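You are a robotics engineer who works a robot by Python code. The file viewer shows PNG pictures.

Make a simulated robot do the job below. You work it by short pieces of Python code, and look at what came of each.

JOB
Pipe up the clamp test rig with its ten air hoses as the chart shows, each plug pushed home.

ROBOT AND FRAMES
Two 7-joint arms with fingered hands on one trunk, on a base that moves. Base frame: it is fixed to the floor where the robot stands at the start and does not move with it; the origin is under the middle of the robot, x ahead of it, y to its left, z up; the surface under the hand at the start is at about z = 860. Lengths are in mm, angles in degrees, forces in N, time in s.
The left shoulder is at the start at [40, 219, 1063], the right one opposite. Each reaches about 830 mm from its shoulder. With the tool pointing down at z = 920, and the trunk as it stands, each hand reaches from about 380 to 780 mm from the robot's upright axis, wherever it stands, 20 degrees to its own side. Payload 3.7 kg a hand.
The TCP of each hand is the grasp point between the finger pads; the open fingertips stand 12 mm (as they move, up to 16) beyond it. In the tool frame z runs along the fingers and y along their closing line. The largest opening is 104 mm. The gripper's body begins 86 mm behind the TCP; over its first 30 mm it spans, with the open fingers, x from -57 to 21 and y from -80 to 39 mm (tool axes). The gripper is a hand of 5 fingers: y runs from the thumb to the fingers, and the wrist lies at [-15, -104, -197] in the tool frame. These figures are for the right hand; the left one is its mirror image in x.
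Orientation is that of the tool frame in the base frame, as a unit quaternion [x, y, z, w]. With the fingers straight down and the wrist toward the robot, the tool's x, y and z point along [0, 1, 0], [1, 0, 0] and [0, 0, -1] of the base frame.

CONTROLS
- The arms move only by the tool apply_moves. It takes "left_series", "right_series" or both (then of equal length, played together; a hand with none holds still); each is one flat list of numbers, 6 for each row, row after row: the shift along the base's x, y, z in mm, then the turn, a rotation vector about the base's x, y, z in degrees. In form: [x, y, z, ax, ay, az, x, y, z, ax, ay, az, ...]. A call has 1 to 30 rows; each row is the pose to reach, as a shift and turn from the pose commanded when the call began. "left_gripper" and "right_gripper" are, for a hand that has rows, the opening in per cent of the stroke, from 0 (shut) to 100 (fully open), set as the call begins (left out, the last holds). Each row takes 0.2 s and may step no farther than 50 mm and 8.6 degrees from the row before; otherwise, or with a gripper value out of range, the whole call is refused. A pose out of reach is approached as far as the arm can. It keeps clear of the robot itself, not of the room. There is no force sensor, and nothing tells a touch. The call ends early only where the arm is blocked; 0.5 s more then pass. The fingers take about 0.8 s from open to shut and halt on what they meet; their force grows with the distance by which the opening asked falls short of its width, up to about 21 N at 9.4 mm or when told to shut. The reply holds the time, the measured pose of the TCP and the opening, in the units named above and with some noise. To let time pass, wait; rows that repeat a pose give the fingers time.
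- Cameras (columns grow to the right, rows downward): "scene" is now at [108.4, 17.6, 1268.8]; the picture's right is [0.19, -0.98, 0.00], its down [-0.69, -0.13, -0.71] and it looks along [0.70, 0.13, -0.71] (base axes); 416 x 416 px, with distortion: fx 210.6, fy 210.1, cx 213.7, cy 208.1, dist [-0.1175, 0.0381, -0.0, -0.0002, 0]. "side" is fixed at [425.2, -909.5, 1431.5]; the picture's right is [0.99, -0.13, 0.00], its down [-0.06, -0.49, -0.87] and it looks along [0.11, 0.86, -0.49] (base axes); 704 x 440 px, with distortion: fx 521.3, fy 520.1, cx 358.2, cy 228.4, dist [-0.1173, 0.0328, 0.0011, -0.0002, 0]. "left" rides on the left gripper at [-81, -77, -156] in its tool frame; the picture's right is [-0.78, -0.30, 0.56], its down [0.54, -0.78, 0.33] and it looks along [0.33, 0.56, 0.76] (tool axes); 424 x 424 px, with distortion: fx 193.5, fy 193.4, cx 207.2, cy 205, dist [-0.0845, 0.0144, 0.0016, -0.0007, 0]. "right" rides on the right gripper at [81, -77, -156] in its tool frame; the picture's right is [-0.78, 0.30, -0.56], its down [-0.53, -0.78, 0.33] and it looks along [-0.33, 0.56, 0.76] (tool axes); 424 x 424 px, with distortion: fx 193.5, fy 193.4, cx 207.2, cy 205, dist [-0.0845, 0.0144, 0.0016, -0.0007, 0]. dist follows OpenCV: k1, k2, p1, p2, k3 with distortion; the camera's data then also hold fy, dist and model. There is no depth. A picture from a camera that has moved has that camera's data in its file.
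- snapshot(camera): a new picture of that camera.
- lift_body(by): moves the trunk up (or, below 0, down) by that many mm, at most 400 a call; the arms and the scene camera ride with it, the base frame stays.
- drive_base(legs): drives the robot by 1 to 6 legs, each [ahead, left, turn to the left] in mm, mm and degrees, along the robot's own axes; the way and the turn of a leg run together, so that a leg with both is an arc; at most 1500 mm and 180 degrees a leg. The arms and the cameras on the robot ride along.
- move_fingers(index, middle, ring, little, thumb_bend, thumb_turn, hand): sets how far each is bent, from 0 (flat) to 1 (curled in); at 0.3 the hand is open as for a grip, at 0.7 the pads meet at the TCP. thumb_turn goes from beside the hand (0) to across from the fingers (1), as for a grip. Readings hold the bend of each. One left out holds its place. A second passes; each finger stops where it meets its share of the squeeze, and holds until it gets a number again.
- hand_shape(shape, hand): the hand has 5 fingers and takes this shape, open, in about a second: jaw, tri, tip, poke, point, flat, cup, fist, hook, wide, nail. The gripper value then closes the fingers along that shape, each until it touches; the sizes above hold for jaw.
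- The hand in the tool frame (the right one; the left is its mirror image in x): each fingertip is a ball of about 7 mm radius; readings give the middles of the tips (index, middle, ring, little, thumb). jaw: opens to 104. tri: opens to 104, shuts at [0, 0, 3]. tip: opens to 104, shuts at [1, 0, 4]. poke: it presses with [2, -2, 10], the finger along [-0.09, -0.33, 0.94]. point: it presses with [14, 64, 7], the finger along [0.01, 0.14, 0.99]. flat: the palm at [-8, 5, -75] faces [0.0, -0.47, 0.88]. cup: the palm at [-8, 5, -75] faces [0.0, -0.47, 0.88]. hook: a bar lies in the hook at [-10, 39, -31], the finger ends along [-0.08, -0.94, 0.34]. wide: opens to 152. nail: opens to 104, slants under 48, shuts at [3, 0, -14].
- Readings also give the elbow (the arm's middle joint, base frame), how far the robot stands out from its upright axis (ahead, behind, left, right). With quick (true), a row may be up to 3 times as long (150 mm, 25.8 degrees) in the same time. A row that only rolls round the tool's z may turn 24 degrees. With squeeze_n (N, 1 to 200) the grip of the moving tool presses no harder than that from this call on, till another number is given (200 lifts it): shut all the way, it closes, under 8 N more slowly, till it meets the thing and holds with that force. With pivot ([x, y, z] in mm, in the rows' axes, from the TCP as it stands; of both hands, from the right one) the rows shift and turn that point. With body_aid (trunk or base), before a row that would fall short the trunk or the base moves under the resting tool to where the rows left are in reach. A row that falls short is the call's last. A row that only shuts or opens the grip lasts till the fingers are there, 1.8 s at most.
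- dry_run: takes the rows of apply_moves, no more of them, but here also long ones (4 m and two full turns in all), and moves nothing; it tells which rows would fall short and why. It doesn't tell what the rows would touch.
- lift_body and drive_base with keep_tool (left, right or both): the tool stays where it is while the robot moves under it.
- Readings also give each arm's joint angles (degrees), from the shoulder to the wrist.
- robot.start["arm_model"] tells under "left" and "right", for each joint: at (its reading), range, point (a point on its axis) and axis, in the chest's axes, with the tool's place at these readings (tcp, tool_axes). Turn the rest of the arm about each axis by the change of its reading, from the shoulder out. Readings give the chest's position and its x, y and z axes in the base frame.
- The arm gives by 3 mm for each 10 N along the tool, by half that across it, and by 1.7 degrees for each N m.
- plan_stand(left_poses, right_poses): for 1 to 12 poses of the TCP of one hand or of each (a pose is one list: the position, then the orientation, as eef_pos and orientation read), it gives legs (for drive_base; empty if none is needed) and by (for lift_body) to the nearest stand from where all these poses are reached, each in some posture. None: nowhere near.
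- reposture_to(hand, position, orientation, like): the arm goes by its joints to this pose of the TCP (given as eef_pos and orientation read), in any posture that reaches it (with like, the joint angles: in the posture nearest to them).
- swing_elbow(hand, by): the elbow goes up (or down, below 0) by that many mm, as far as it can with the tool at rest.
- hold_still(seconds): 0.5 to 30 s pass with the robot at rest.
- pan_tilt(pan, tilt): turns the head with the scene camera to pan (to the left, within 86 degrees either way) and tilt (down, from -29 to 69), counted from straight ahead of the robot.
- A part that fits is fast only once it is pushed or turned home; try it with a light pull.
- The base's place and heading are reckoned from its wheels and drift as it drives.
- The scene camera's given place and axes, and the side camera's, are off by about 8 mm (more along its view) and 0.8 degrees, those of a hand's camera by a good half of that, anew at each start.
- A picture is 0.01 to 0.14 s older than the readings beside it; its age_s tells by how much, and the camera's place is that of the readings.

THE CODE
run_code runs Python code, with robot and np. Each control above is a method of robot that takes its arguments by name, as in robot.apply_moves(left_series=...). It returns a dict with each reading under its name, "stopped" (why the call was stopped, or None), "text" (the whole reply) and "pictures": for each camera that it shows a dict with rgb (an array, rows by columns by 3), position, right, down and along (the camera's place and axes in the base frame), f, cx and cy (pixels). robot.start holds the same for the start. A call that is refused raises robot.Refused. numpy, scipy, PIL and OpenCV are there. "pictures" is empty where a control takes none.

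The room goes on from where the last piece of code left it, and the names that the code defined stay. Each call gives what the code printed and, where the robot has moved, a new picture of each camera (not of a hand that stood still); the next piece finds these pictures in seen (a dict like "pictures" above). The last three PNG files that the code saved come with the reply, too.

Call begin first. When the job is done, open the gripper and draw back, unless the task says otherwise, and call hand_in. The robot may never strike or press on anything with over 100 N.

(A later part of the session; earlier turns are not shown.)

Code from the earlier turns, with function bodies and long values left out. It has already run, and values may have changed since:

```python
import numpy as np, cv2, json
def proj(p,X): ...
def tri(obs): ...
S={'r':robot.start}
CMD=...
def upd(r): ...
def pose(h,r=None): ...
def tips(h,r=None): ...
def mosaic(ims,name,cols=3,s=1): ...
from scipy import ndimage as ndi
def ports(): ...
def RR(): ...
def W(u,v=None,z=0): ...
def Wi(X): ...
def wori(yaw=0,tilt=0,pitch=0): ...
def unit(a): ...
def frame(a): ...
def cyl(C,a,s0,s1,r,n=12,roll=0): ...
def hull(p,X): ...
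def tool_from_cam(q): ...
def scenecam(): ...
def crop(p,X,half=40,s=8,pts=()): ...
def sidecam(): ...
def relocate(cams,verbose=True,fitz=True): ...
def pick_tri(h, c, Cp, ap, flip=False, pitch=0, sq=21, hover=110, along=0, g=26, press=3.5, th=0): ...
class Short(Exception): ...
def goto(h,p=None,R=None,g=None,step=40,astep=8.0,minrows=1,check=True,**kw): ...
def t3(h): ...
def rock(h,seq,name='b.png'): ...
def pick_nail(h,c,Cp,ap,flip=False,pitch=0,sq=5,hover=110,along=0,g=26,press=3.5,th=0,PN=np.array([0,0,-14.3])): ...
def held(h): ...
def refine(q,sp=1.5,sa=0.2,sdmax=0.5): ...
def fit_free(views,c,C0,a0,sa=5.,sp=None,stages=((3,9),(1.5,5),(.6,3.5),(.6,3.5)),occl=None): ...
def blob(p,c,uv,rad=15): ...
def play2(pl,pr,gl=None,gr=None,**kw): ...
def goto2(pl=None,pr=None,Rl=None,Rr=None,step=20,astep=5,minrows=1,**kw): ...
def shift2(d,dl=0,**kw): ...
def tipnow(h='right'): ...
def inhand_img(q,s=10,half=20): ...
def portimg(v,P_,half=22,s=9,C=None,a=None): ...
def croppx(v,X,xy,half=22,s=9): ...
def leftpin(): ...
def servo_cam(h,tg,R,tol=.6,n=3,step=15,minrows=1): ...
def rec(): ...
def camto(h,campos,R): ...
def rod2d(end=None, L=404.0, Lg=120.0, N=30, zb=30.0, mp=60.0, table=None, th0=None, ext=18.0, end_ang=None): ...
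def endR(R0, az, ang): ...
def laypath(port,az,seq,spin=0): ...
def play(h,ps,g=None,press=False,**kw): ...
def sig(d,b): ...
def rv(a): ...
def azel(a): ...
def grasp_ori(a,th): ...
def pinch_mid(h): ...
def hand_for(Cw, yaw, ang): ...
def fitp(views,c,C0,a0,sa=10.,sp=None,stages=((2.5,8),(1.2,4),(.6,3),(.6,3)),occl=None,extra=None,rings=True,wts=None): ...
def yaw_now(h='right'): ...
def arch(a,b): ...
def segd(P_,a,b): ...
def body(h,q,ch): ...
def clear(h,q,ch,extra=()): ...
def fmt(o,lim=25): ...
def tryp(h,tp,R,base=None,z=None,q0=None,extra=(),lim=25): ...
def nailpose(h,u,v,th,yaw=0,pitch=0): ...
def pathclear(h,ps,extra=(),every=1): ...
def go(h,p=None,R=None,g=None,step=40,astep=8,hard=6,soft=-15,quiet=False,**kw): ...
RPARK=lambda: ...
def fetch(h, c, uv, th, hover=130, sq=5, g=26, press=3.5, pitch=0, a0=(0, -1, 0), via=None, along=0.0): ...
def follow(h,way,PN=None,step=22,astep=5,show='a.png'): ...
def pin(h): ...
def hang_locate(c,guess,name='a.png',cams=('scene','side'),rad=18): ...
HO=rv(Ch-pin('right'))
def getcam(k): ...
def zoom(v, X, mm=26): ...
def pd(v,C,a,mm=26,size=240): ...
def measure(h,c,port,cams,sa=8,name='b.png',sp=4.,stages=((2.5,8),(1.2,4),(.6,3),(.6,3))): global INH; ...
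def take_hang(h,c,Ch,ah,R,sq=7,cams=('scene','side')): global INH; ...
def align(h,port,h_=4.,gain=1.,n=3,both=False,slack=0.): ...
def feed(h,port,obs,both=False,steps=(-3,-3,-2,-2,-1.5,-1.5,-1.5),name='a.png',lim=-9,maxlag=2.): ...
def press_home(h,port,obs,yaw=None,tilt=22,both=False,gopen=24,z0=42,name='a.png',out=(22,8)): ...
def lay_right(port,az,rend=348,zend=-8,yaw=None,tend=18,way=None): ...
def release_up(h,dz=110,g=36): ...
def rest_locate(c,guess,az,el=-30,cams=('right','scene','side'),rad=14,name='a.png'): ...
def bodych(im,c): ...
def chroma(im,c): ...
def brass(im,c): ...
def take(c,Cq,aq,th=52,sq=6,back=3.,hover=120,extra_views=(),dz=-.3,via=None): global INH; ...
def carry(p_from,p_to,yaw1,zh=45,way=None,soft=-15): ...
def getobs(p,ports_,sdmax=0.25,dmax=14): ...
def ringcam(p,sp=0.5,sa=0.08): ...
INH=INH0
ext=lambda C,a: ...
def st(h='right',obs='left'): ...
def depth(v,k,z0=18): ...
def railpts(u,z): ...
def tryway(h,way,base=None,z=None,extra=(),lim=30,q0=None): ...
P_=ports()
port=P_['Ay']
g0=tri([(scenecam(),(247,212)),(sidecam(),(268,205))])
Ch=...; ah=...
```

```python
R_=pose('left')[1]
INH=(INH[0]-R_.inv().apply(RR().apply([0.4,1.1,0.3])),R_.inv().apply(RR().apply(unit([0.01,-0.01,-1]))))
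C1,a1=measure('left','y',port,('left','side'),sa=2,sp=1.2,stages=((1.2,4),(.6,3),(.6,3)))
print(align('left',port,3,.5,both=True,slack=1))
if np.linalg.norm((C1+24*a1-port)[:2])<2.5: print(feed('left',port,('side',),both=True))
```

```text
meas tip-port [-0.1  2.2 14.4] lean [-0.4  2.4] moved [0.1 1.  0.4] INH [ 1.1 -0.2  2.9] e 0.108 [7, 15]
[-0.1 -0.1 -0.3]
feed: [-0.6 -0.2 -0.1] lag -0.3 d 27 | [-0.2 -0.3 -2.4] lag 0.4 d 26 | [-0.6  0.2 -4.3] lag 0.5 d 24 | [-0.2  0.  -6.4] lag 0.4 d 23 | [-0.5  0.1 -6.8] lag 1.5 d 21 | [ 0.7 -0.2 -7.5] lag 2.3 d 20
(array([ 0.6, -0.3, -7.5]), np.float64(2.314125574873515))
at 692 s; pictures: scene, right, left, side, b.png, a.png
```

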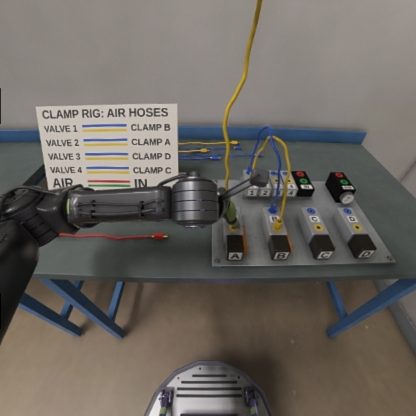

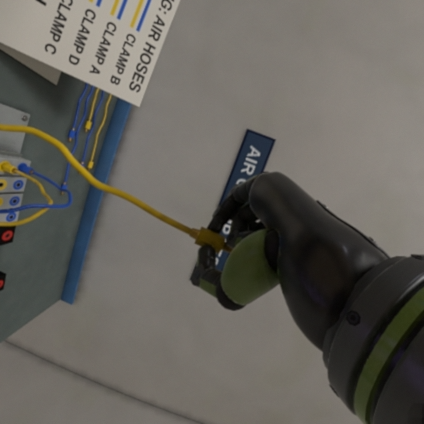

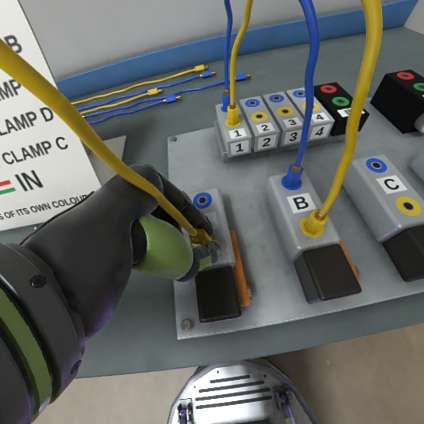

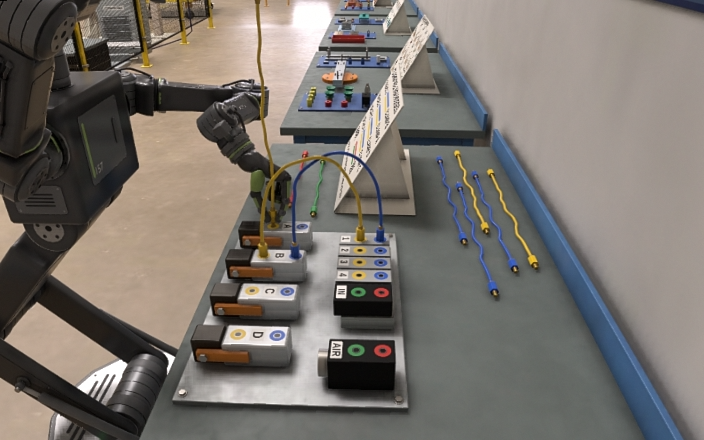

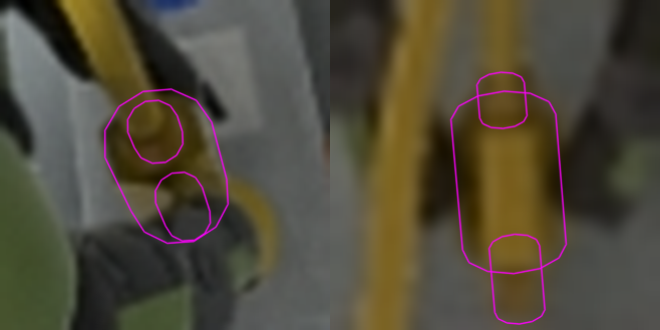

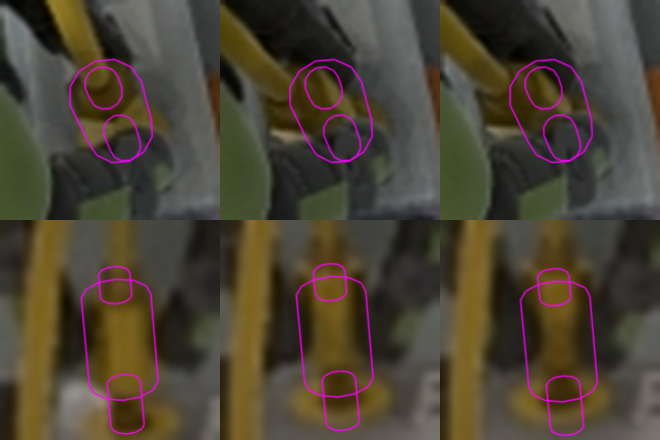

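```python
Cu=port+[0,0,20]
a=[crop(getcam('left'),Cu,30,7,[port]),crop(getcam('side'),Cu,21,10,[port]),crop(getcam('scene'),Cu,15,14,[port])]
shift2(np.array([0,0,12.]),step=6); print(t3('left'))
Cu=port+[0,0,30]
a+=[crop(getcam('left'),Cu,30,7,[port]),crop(getcam('side'),Cu,21,10,[port]),crop(getcam('scene'),Cu,15,14,[port])]
mosaic(a,'a.png',3)
```

```text
op 8.7 i [-2.1  6.5  3.3] m [  7.8  -2.8 -56.9] t [-0.9 -7.5  2. ]
at 694 s; pictures: scene, right, left, side, a.png
```

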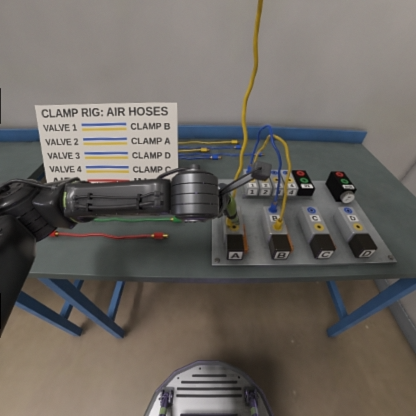

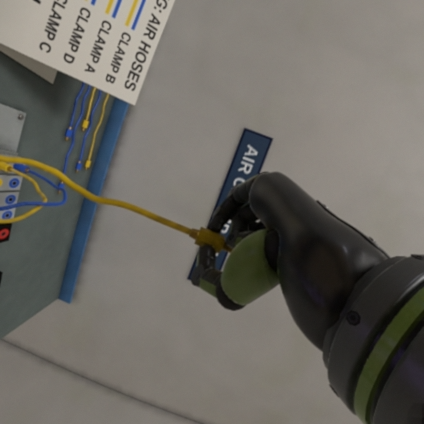

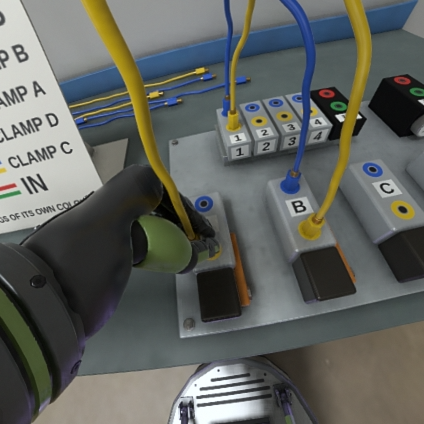

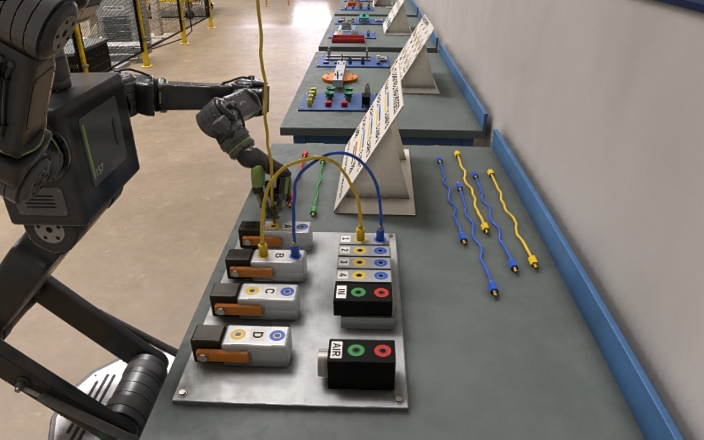

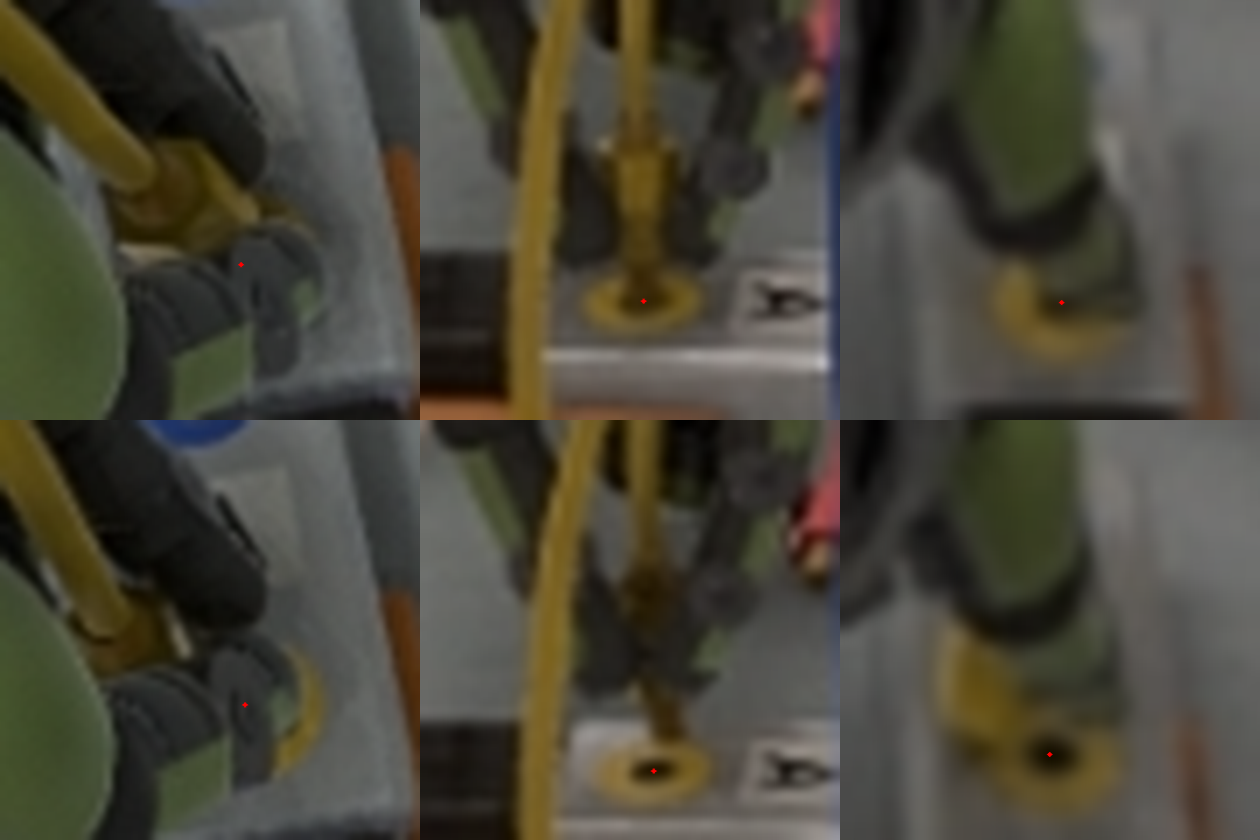

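```python
OTH={'left':'right','right':'left'}
goto('left',g=32,minrows=5)
RL=wori(10,-25)
def standoff(h,port,R,d=38,z=34):
    s=1 if h=='right' else -1; out=R.apply([-s,0,-.3]); out[2]=0; return port+unit(out)*d+[0,0,z]
go('left',standoff('left',port,RL),RL,step=10)
upd(robot.hold_still(seconds=10))
def hang_fit(c,C,cams,a=(0,0,-1.),name='a.png',sp=6,quiet=False):
    vs=[getcam(k) for k in cams]
    C1,a1,e=fitp(vs,c,C,a,sa=3,sp=np.array([sp,sp,sp]))
    if not quiet: print('tip-port',rv(C1+24*a1-port),'lean',rv(a1)[:2]*57.3,round(e,3),[(v.get('fit') or [0])[0] for v in vs])
    if name: mosaic([pd(v,C1,a1,30,300) for v in vs],name,len(vs))
    return C1,a1
Ch=port+[0,0,28]
for i in range(3):
    Ch,ah=hang_fit('y',Ch,('left','scene','side')); upd(robot.hold_still(seconds=.5))
```

```text
tip-port [1.6 1.4 0.7] lean [ 1.3 -0.2] 0.102 [4, 5, 15]
tip-port [1.6 0.8 0.6] lean [ 1.5 -1.2] 0.105 [4, 2, 15]
tip-port [1.6 0.7 0.6] lean [ 1.3 -1.3] 0.106 [4, 3, 15]
at 709 s; pictures: scene, left, side, a.png
```

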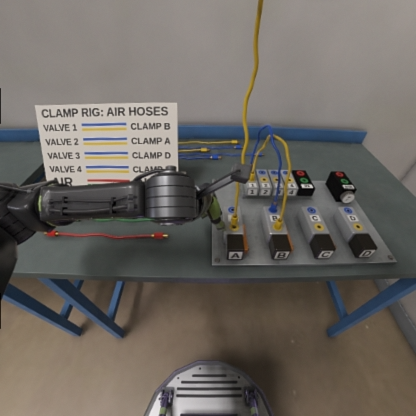

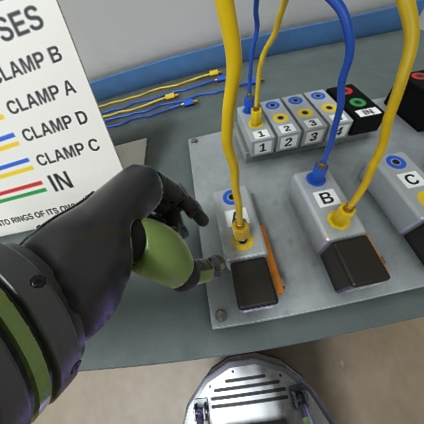

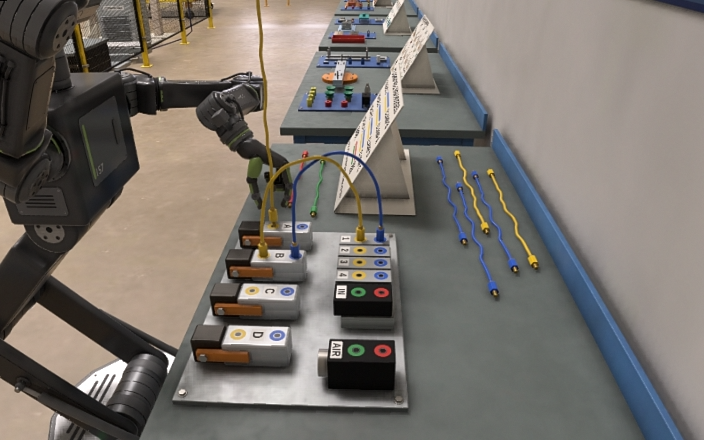

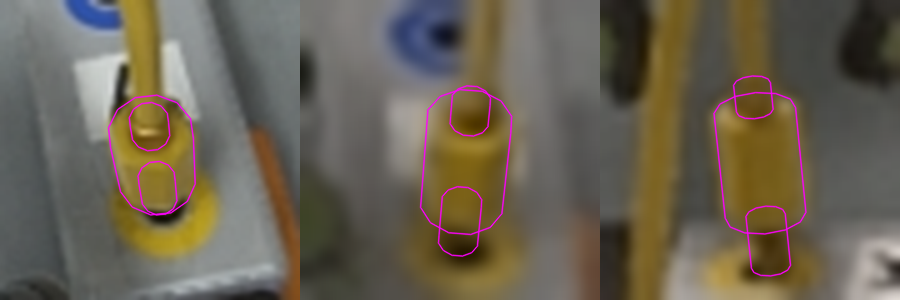

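```python
def hang_center(top,c,Ch,ah,cams,hgt=3.,tol=.8,n=4,wait=5):
    for i in range(n):
        e=port+[0,0,hgt]-(Ch+24*ah)
        if i>0 and np.linalg.norm(e[:2])<tol: break
        if e[2]>1: goto(top,CMD[top][0]+[0,0,e[2]],minrows=2); e[2]=0
        goto(top,CMD[top][0]+e*[1,1,1]*(1 if i==0 else .8),minrows=6 if np.linalg.norm(e)<15 else 12)
        upd(robot.hold_still(seconds=wait+min(8,np.linalg.norm(e)*.5)))
        A=[]; G=port+[0,0,24+hgt]
        for k in range(2):
            A.append(hang_fit(c,G,cams,quiet=True,name='a.png' if k else None,sp=10)); 
            if k==0: upd(robot.hold_still(seconds=.5))
        Ch=(A[0][0]+A[1][0])/2; ah=unit(A[0][1]+A[1][1]); print('tip-port',rv(Ch+24*ah-port),'lean',rv(ah)[:2]*57.3,'swing',rv(A[1][0]-A[0][0]))
    return Ch,ah
Ch,ah=hang_center('right','y',Ch,ah,('left','scene','side'))
if np.linalg.norm((Ch+24*ah-port)[:2])<1.2:
    goto('right',CMD['right'][0]+[0,0,-((Ch+24*ah-port)[2]+4)],minrows=3); upd(robot.hold_still(seconds=.5))
    Ch,ah=hang_fit('y',port+[0,0,21],('left','scene','side'),name='b.png')
```

```text
tip-port [-1.2  0.3  3.7] lean [1.3 0. ] swing [ 0.1 -0.3  0.2]
tip-port [1.3 0.5 3.5] lean [ 1.5 -1.6] swing [-0.1  0.  -0.1]
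tip-port [-0.5  0.4  2.7] lean [ 1.  -1.2] swing [ 0.   0.1 -0.1]
tip-port [ 0.4 -0.5 -1. ] lean [1.1 6.4] 0.123 [5, 4, 15]
at 734 s; pictures: scene, right, side, a.png, b.png
```

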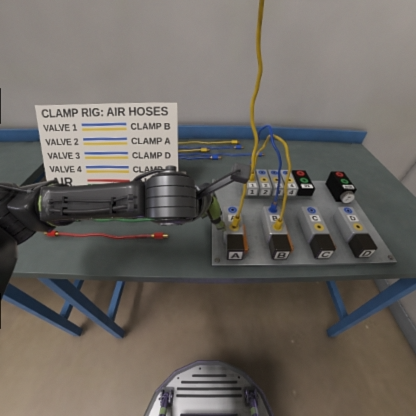

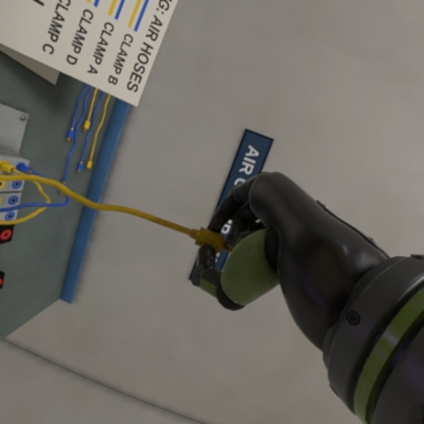

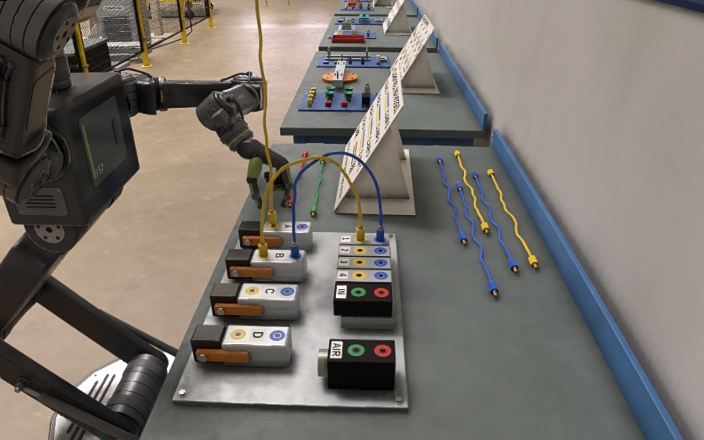

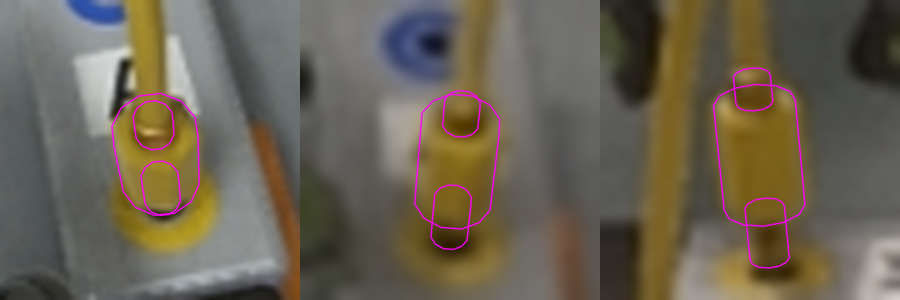

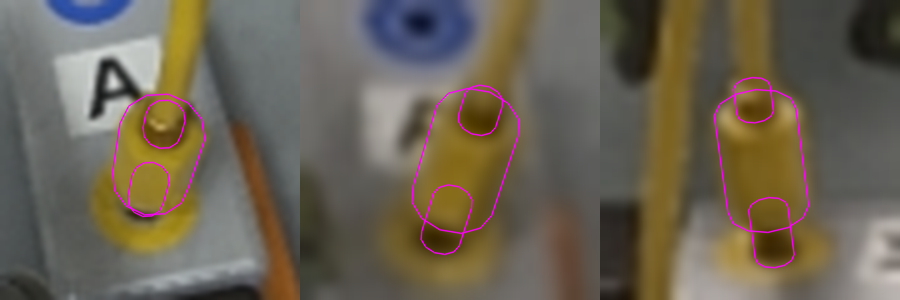

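```python
goto('right',CMD['right'][0]+[0,0,2.2],minrows=2); upd(robot.hold_still(seconds=1))
Ch,ah=hang_fit('y',port+[0,0,23],('left','scene','side'),name='b.png')
def pinch_seated(h,c,Ch,ah,R,sq=7):
    global INH
    s=1 if h=='right' else -1; G=np.array([s*.6,0,3.])   # mid-point of the pads when they hold a plug
    q=getcam(h); S['off'][h]=np.clip(CMD[h][0]-tool_from_cam(q)[0],-4,4)
    tg=Ch-ah*2.5-R.apply(G); q,e=servo_cam(h,tg,R,tol=.6,step=10,n=4); ims=[pd(q,Ch,ah,26,300)]
    t,Rm=tool_from_cam(q); print('resid',rv(tg-t))
    goto(h,g=0,minrows=5,squeeze_n=sq); print(t3(h))
    q=getcam(h); t,Rm=tool_from_cam(q); INH=(Rm.inv().apply(Ch-t),Rm.inv().apply(ah))
    T=t+Rm.apply(q['tips']); print('tips',rv(T[0]-port),rv(T[4]-port))
    ims+=[pd(q,Ch,ah,26,300),pd(getcam('side'),Ch,ah,26,300)]; mosaic(ims,'a.png',3)
pinch_seated('left','y',Ch,ah,RL)
```

```text
tip-port [ 0.2  0.  -1. ] lean [1.2 4.1] 0.12 [5, 3, 15]
resid [ 0.2  0.3 -0.5]
op 11.6 i [-1.  13.1  4.6] m [  9.4  -2.4 -53.4] t [ -0.9 -13.7   2.9]
tips [12.6 -0.9 24.6] [-13.9  -4.8  26.1]
at 740 s; pictures: scene, left, side, b.png, a.png
```

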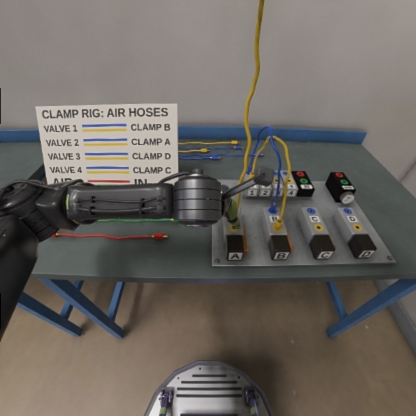

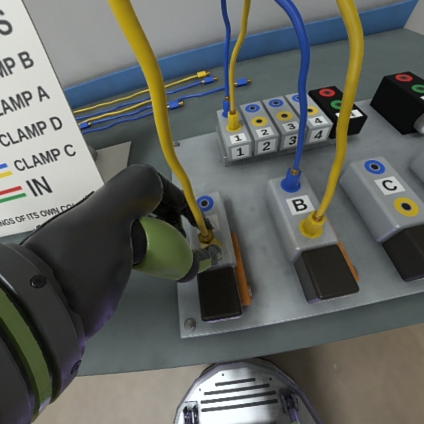

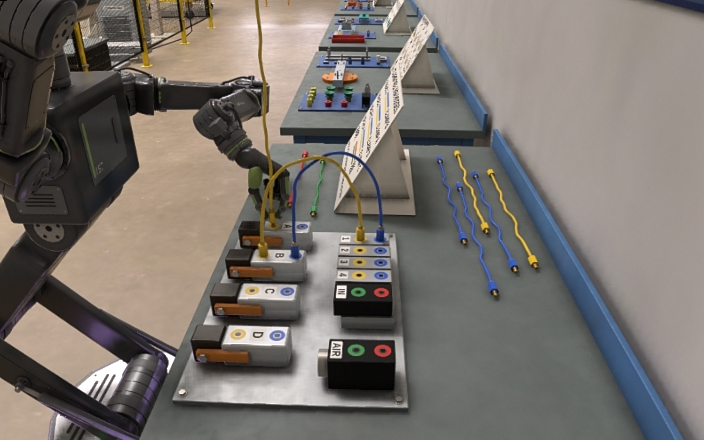

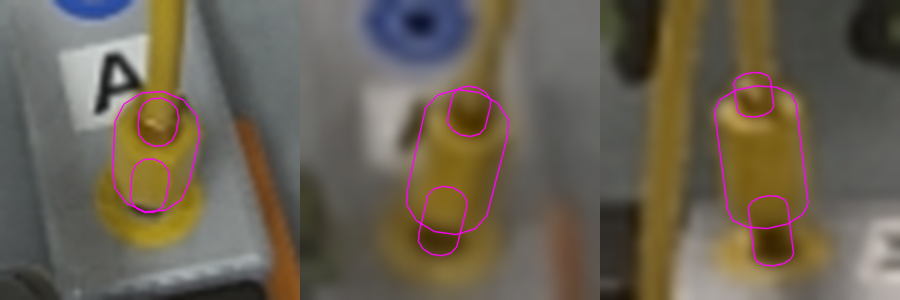

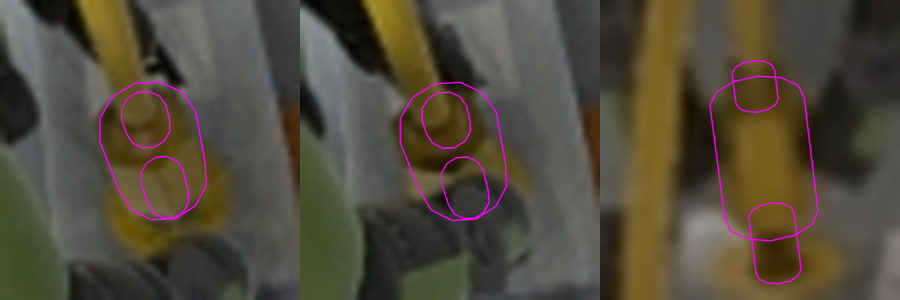

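```python
def push_in(h,obs,top=None,steps=(2,2,2,1.5,1.5,1.5),maxlag=2.2,name='a.png',lim=-8.5,dmin=None):
    # the stem is in the mouth: keep the plug's middle over the port and push
    ims=[]; log=[]; q=getcam(h); t,R=tool_from_cam(q); off=CMD[h][0]-t; C=t+R.apply(INH[0]); z0=C[2]; zt=0
    T=tips(h); d0=np.linalg.norm(T[0]-T[4])
    for k,dz in enumerate(steps):
        e=np.clip((port-C)*[1,1,0]*.7,-1.3,1.3)+[0,0,-dz]
        if top:
            want=(C[2]-z0)-dz*.6; goto2(*[CMD[x][0]+(e if x==h else [0,0,want-zt]) for x in('left','right')]); zt=want
        else: goto(h,CMD[h][0]+e,press=True)
        q=getcam(h); t,R=tool_from_cam(q); C=t+R.apply(INH[0]); lag=(t+off-CMD[h][0])[2]; T=tips(h); d=np.linalg.norm(T[0]-T[4])
        log.append(f"{rv(C-port-[0,0,24])} lag {lag:.1f} d {d:.1f}")
        ims.append(np.vstack([pd(v,C,np.array([0,0,-1.]),size=220) for v in [q]+[getcam(k) for k in obs]]))
        if lag>maxlag or (C-port)[2]-24<lim or d<d0-2.5: break
    print('push:',' | '.join(log))
    if name: ims=[ims[0],ims[len(ims)//2],ims[-1]]; mosaic(ims,name,len(ims))
    return (C-port)[2]-24,lag,d
print(push_in('left',('side',),top='right'))
```

```text
push: [-0.3 -0.9 -2.5] lag 0.6 d 27.3 | [ 0.6  0.  -5.1] lag -0.1 d 25.6 | [ 0.6 -0.6 -6.4] lag 0.7 d 23.8
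(np.float64(-6.388793886433632), np.float64(0.6748492406982223), np.float64(23.833589742210467))
at 742 s; pictures: scene, right, left, side, a.png
```

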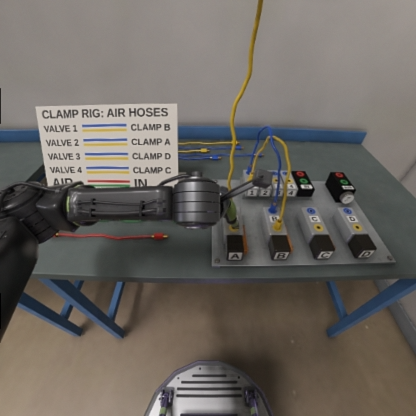

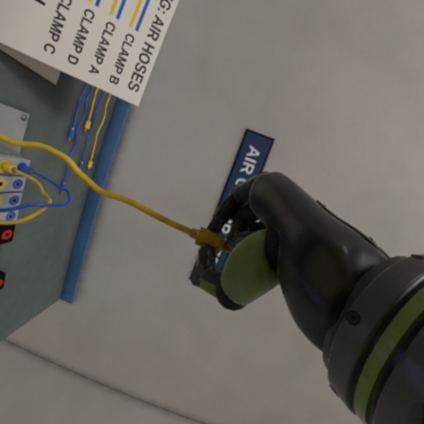

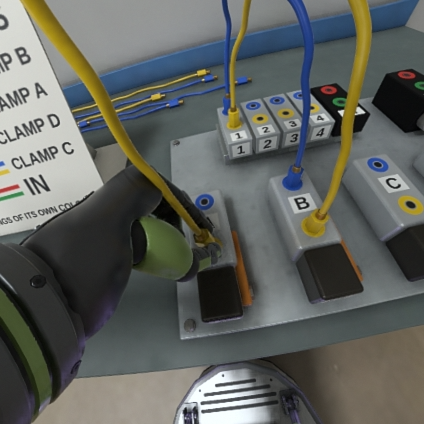

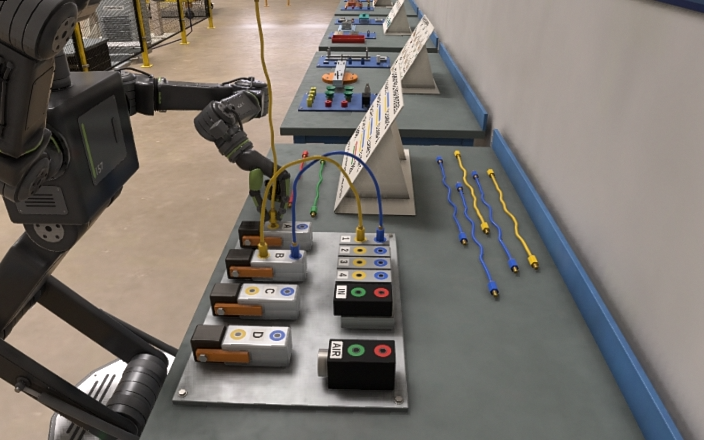

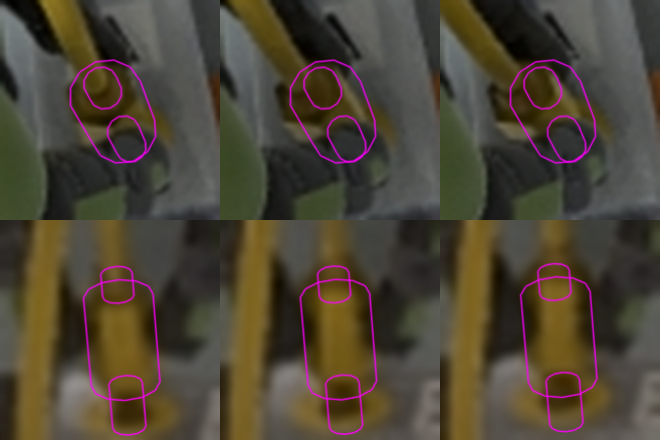

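```python
def tipdraw(q,half=32,s=10,C=None,a=None):
    t,R=tool_from_cam(q); T=t+R.apply(q['tips']); m=(T[0]+T[4])/2; u=proj(q,m)[0]; box=(int(u[0])-half,int(u[1])-half,int(u[0])+half,int(u[1])+half)
    g=np.clip((q['rgb']/255.)**.6*255,0,255).astype(np.uint8); im=cv2.resize(g[box[1]:box[3],box[0]:box[2]],None,fx=s,fy=s,interpolation=cv2.INTER_CUBIC).copy()
    f=lambda X:np.round((proj(q,X)-box[:2]+.5)*s).astype(np.int32)
    for k in(0,4):
        d=unit(T[k]-q['position']); e1,e2=frame(d); an=np.linspace(0,2*np.pi,24)
        cv2.polylines(im,[f(T[k]+7*(np.outer(np.cos(an),e1)+np.outer(np.sin(an),e2)))],True,(255,0,0),1)
    cv2.polylines(im,[f(T[[0,4]])],False,(255,0,0),1)
    if C is not None: cv2.polylines(im,[f(np.array([C-18*a,C+24*a]))],False,(0,255,255),1)
    return im
ims=[tipdraw(getcam('left'))]
goto('left',g=30,minrows=5); goto('right',CMD['right'][0]+[0,0,4.0],minrows=3); upd(robot.hold_still(seconds=1))
ims.append(tipdraw(getcam('left'),C=port+[0,0,23],a=np.array([0,0,-1.])))
mosaic(ims,'a.png',2)
Ch,ah=hang_fit('y',port+[0,0,23],('left','side'),name='b.png')
```

```text
tip-port [-0.3  2.6 -4.3] lean [-0.4 -0.8] 0.107 [6, 14]
at 746 s; pictures: scene, right, left, side, a.png, b.png
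```

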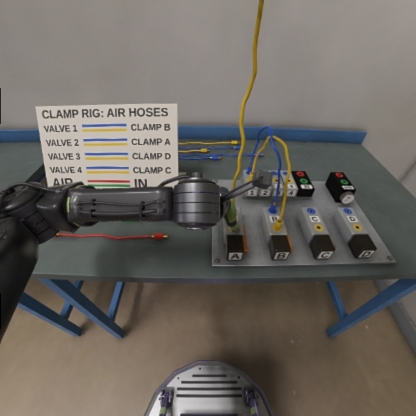

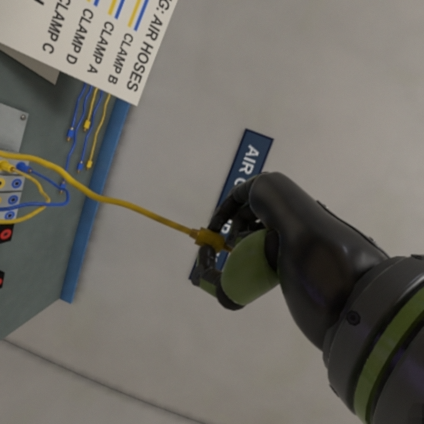

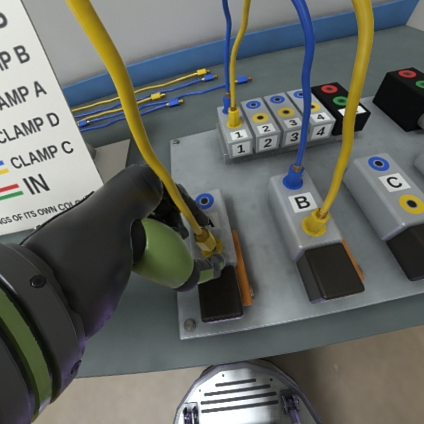

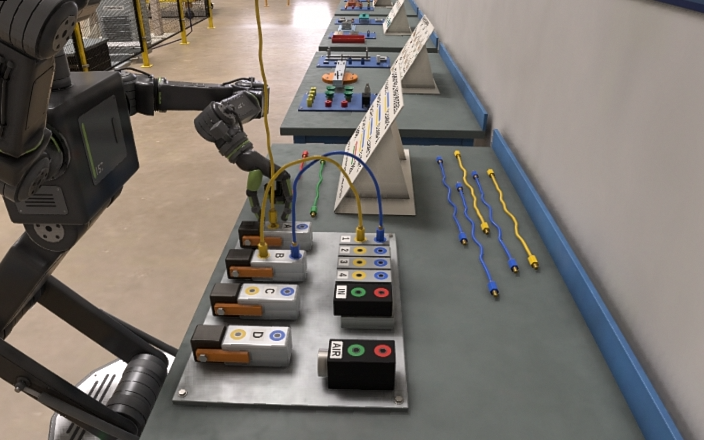

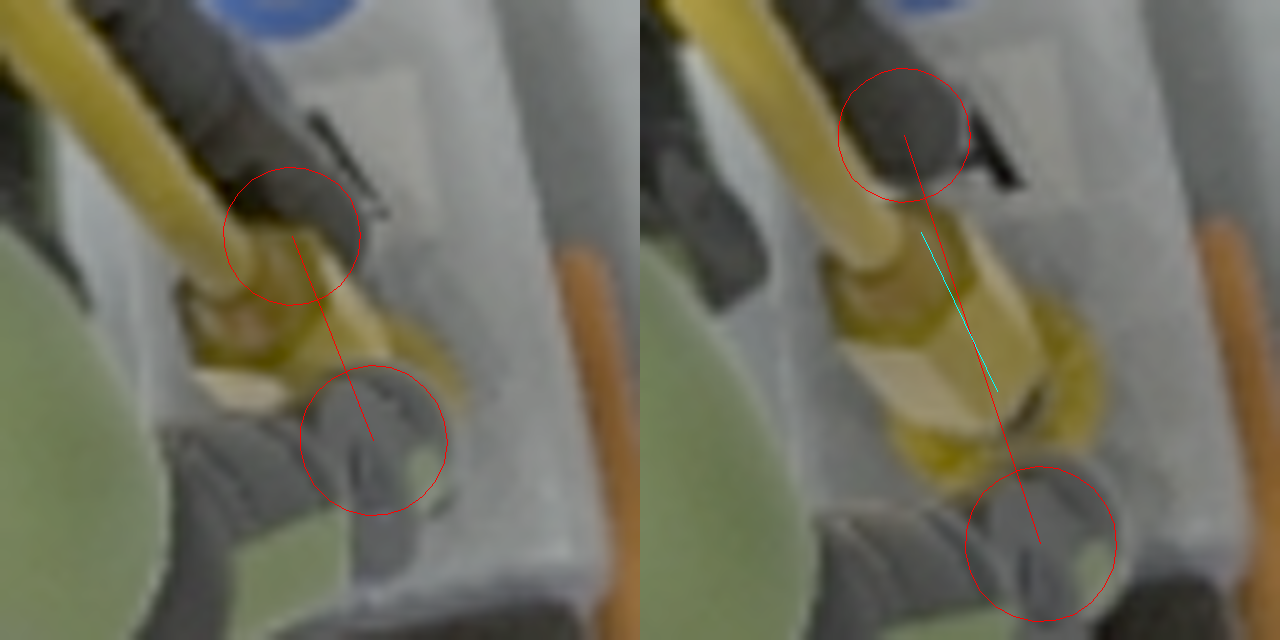

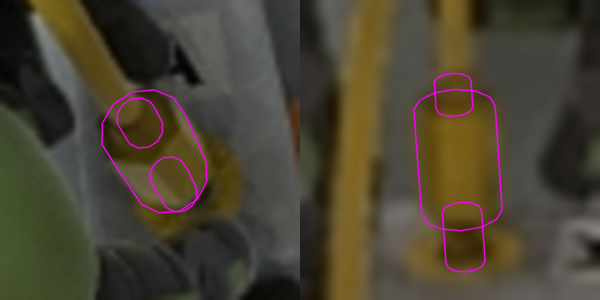

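```python
go('left',standoff('left',port,RL),RL,step=10)
def seat_fit(c,cams,z0=20,name='a.png',sa=6):
    vs=[getcam(k) for k in cams]; ext=lambda C,a:((C+a*((port[2]-1.5-C[2])/a[2]))-port)[:2]/.3
    C,a,e=fitp(vs,c,port+[0,0,z0],[0,0,-1.],sa=sa,extra=ext,stages=((2,6),(1.2,4),(.6,3),(.6,3)))
    print('seated: centre',rv(C-port),'depth',round(24-(C-port)[2],1),'lean',rv(a)[:2]*57.3,round(e,3),[(v.get('fit') or [0])[0] for v in vs])
    if name: mosaic([pd(v,C,a,30,300) for v in vs],name,len(vs))
    return C,a
Ch,ah=seat_fit('y',('left','scene','side'))
```

```text
seated: centre [-0.2  2.5 21.6] depth 2.4 lean [ 0.1 -6.6] 0.106 [4, 3, 15]
at 748 s; pictures: scene, left, side, a.png
```

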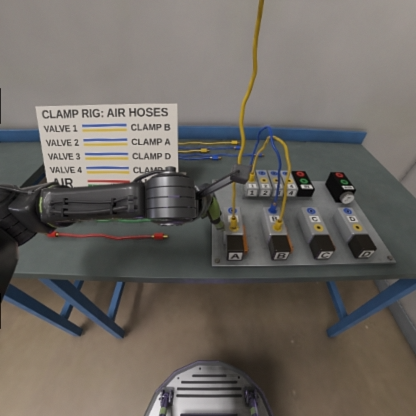

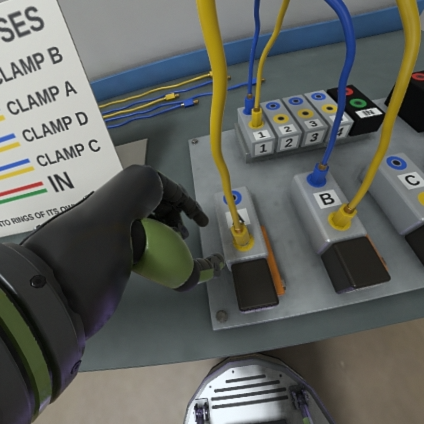

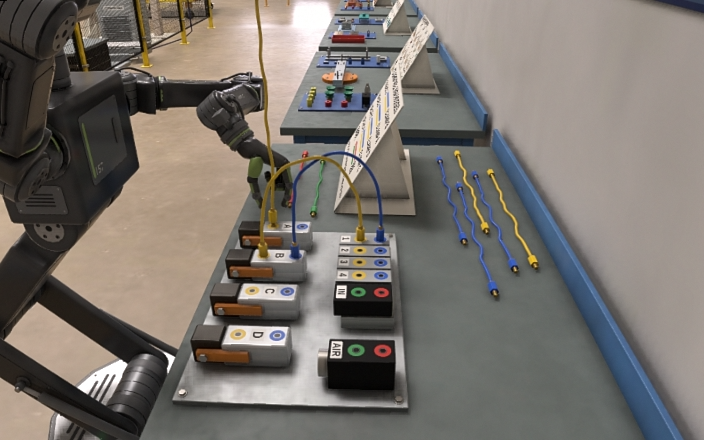

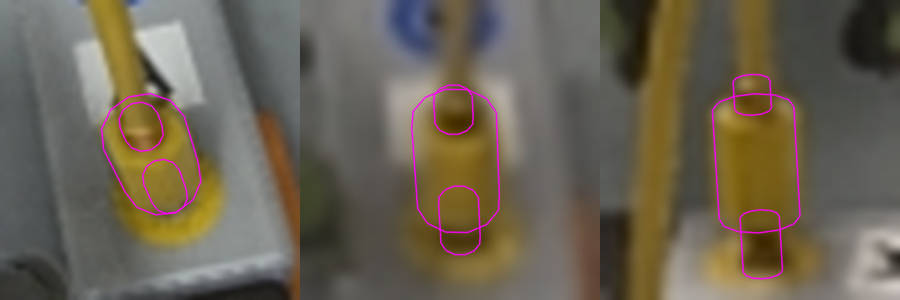

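```python
def hexfaces(C,a,phi,e1,e2,R_=8.5,L=11.5):
    an=np.radians(phi+30+60*np.arange(6)); V=R_*(np.outer(np.cos(an),e1)+np.outer(np.sin(an),e2))   # flats' normals at phi+60k
    F=[(C-L*a+V,-a),(C+L*a+V,a)]
    for k in range(6): F.append((np.array([C-L*a+V[k-1],C-L*a+V[k],C+L*a+V[k],C+L*a+V[k-1]]),unit(V[k-1]+V[k])))
    return F
def hexroll(views,C,a,e1=None,occl=None,name=None,ss=6):
    # angle of a flat's normal from e1 (default: rig u), turning about -a (up), modulo 60
    e1=RR().apply([1,0,0]) if e1 is None else e1; e1=unit(e1-a*(e1@a)); e2=np.cross(-a,e1); ph=np.arange(-30,30,3.); tot=np.zeros(len(ph)); per=[]
    for iv,p in enumerate(views):
        hb=hull(p,cyl(C,a,-11.6,11.6,8.7,12)); lo=np.floor(hb.min(0)-3).astype(int); hi=np.ceil(hb.max(0)+3).astype(int); sh=(hi-lo+1)[::-1]
        im=p['rgb'][lo[1]:hi[1]+1,lo[0]:hi[0]+1].astype(float)
        def ras(poly):
            m=np.zeros(sh*ss,np.uint8); cv2.fillConvexPoly(m,np.round((poly-lo+.5)*ss*16-8).astype(np.int32),1,shift=4); return m>0
        def dn(m): return ndi.gaussian_filter(m.astype(float).reshape(sh[0],ss,sh[1],ss).mean((1,3)),.6)
        ok=dn(ras(hull(p,cyl(C,a,-11.4,11.4,7.6,12))))>.8
        ok&=dn(ras(hull(p,cyl(C,a,-50,-11.5,4.3,8))))<.15 if (p['position']-C)@a<0 else dn(ras(hull(p,cyl(C,a,11.5,24,4.3,8))))<.15
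        for X in (occl[iv] if occl else []): ok&=dn(ras(hull(p,X)))<.1
        if ok.sum()<15: continue
        Y=np.log(im[ok]+12); r=[]
        for f in ph:
            A=np.array([dn(ras(proj(p,P)))[ok] for P,n in hexfaces(C,a,f,e1,e2) if (p['position']-P.mean(0))@n>0]).T; A/=A.sum(1,keepdims=True)+1e-9
            X=np.linalg.solve(A.T@A+.05*np.eye(A.shape[1]),A.T@(Y-Y.mean(0))); r.append(((A@X-(Y-Y.mean(0)))**2).mean())
        r=np.array(r); s=.5*ok.sum()/4*np.log(r/r.min()); tot+=s; per.append((float(ph[r.argmin()]),round(float(s.max()),1)))
    f=ph[tot.argmin()]; print('flat at',f,per)
    if name:
        ims=[]
        for p in views:
            hp,s=zoom(p,C,20); s=int(150//hp); u=proj(p,C)[0].astype(int); b=u-hp
            g=np.clip((p['rgb'][b[1]:b[1]+2*hp,b[0]:b[0]+2*hp]/255.)**.65*255,0,255).astype(np.uint8); im=cv2.resize(g,None,fx=s,fy=s,interpolation=cv2.INTER_CUBIC).copy()
            for P,n in hexfaces(C,a,f,e1,e2):
                if (p['position']-P.mean(0))@n>0:
                    for x in proj(p,P): cv2.circle(im,tuple(np.round((x-b+.5)*s).astype(int).tolist()),2,(255,0,255),-1)
            ims.append(cv2.resize(im,(300,300)))
        mosaic(ims,name,len(ims))
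    return f
ph=hexroll([getcam(k) for k in('left','scene','side')],Ch,ah,name='a.png')
```

```text
flat at -15.0 [(-3.0, 3.1), (3.0, 1.5), (-27.0, 7.5)]
at 748 s; pictures: a.png
```

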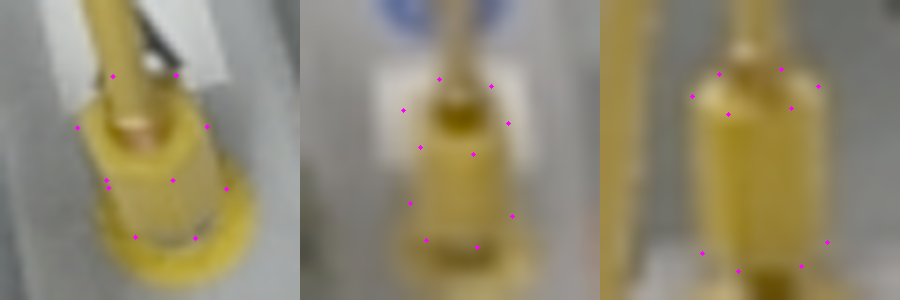

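```python
def pinch_seated(h,c,Ch,ah,R,sq=7,name='a.png'):
    global INH
    s=1 if h=='right' else -1; G=np.array([s*1.1,0,3.8])   # mid-point of the pads when they hold a plug
    q=getcam(h); S['off'][h]=np.clip(CMD[h][0]-tool_from_cam(q)[0],-4,4)
    tg=Ch-ah*2.5-R.apply(G); q,e=servo_cam(h,tg,R,tol=.6,step=10,n=4); ims=[tipdraw(q,30,6,Ch,ah)]
    t,Rm=tool_from_cam(q); print('resid',rv(tg-t))
    goto(h,g=0,minrows=5,squeeze_n=sq); print(t3(h))
    q=getcam(h); t,Rm=tool_from_cam(q); INH=(Rm.inv().apply(Ch-t),Rm.inv().apply(ah))
    T=t+Rm.apply(q['tips']); print('tips',rv(T[0]-port),rv(T[4]-port),'d',np.linalg.norm(T[0]-T[4]).round(1))
    ims+=[tipdraw(q,30,6,Ch,ah)]; mosaic(ims,name,2)
RL=wori(-15,-25)
go('left',standoff('left',port,RL),RL,step=10)
pinch_seated('left','y',Ch,ah,RL,name='b.png')
print(push_in('left',('side',),top='right',steps=(0,.5,1.5,1.5,1.5,1.5,1.5)))
```

```text
resid [-0.1 -0.5  0.3]
op 10.5 i [-2.5  9.8  4.6] m [  7.8  -3.4 -58. ] t [  0.6 -14.4   2.8]
tips [ 9.1 -0.6 23.5] [-13.4   9.   23.8] d 24.5
push: [-0.   1.5 -2. ] lag 0.4 d 25.4 | [-0.1  0.6 -2.3] lag 0.7 d 25.4 | [ 0.1  0.3 -2.5] lag 2.0 d 25.4 | [ 0.4 -0.2 -3.4] lag 2.6 d 25.4
(np.float64(-3.395602729315442), np.float64(2.5624772207952446), np.float64(25.37419949476239))
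at 756 s; pictures: scene, left, side, b.png, a.png
```

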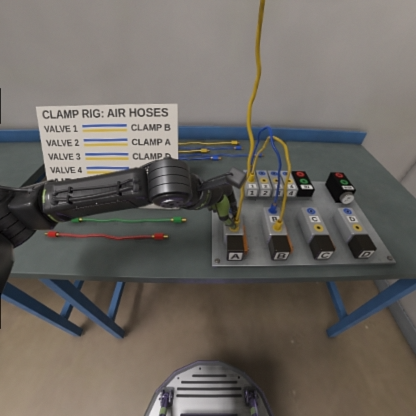

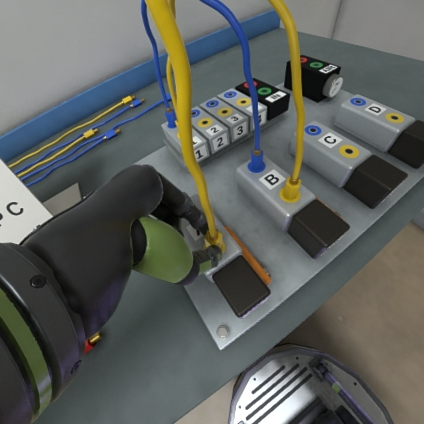

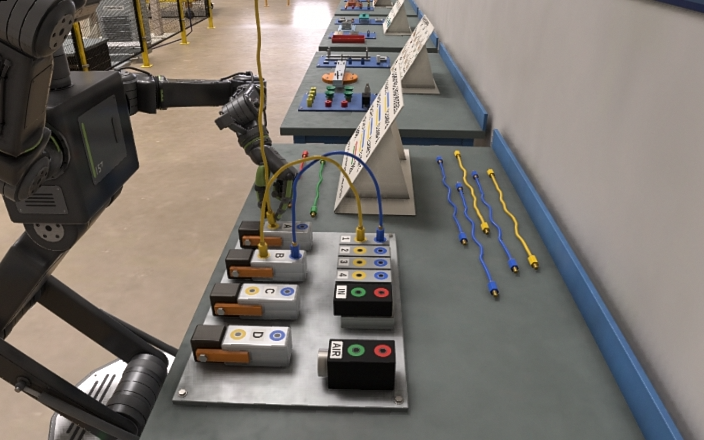

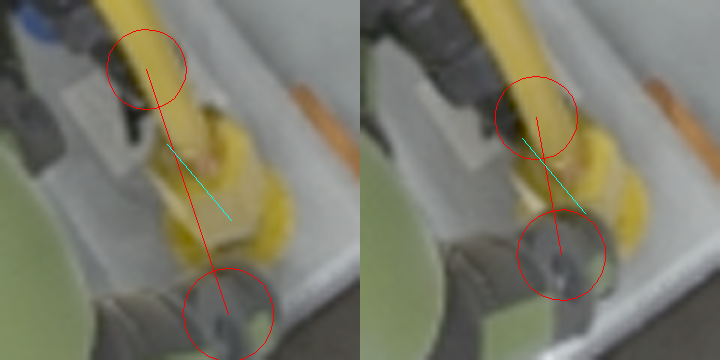

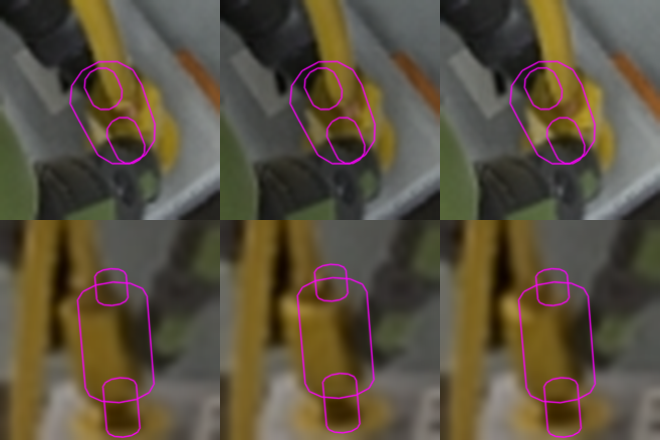

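```python
def occl_for(h,q,vs,C):
    t,R=tool_from_cam(q); T=t+R.apply(q['tips']); occ=[]
    for v in vs:
        o=[]
        for k,dirn in((0,[0,.6,-.8]),(4,[0,-.42,-.9])):
            if np.linalg.norm(T[k]-v['position'])<np.linalg.norm(C-v['position'])+6: o.append(cyl(T[k],R.apply(dirn),-8,35,9,8))
        occ.append(o)
    return occ
def seat_meas(h,c,cams,C0,sa=8):
    q=getcam(h); vs=[q if k==h else getcam(k) for k in cams]; ext=lambda C,a:((C+a*((port[2]-1.5-C[2])/a[2]))-port)[:2]/.3
    C,a,e=fitp(vs,c,C0,unit(port+[0,0,-1.5]-C0),sa=sa,extra=ext,occl=occl_for(h,q,vs,C0),stages=((2,6),(1.2,4),(.6,3),(.6,3)))
    t,R=tool_from_cam(q); T=t+R.apply(q['tips'])
    print('centre',rv(C-port),'pinch',rv((T[0]+T[4])/2-port),'d',np.linalg.norm(T[0]-T[4]).round(1),'lag',rv(t+S['off'].get(h,0)-CMD[h][0]),round(e,3))
    return C,a,np.vstack([pd(v,C,a,26,220) for v in vs])
goto('left',CMD['left'][0]+[0,0,2.],press=True)
Ch,ah,im=seat_meas('left','y',('left','scene','side'),port+RR().apply([-1.5,-1.5,21])); ims=[im]
for i in range(2):
    e=(port-Ch)*[1,1,0]; goto('left',CMD['left'][0]+e*.8,press=True)
    Ch,ah,im=seat_meas('left','y',('left','scene','side'),Ch+e*.8); ims.append(im)
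mosaic(ims,'a.png',3)
```

```text
centre [-9.6 -0.6 34. ] pinch [-2.2  0.8 23.1] d 24.4 lag [0.3 0.9 0.4] 0.399
centre [ 1.7 -2.  23.3] pinch [ 3.2  1.2 23.2] d 25.1 lag [-1.1  1.  -0.2] 0.146
centre [ 1.  -1.3 23.8] pinch [ 3.2  2.6 23.2] d 24.5 lag [-0.3  0.3  0.2] 0.143
at 758 s; pictures: scene, left, side, a.png
```

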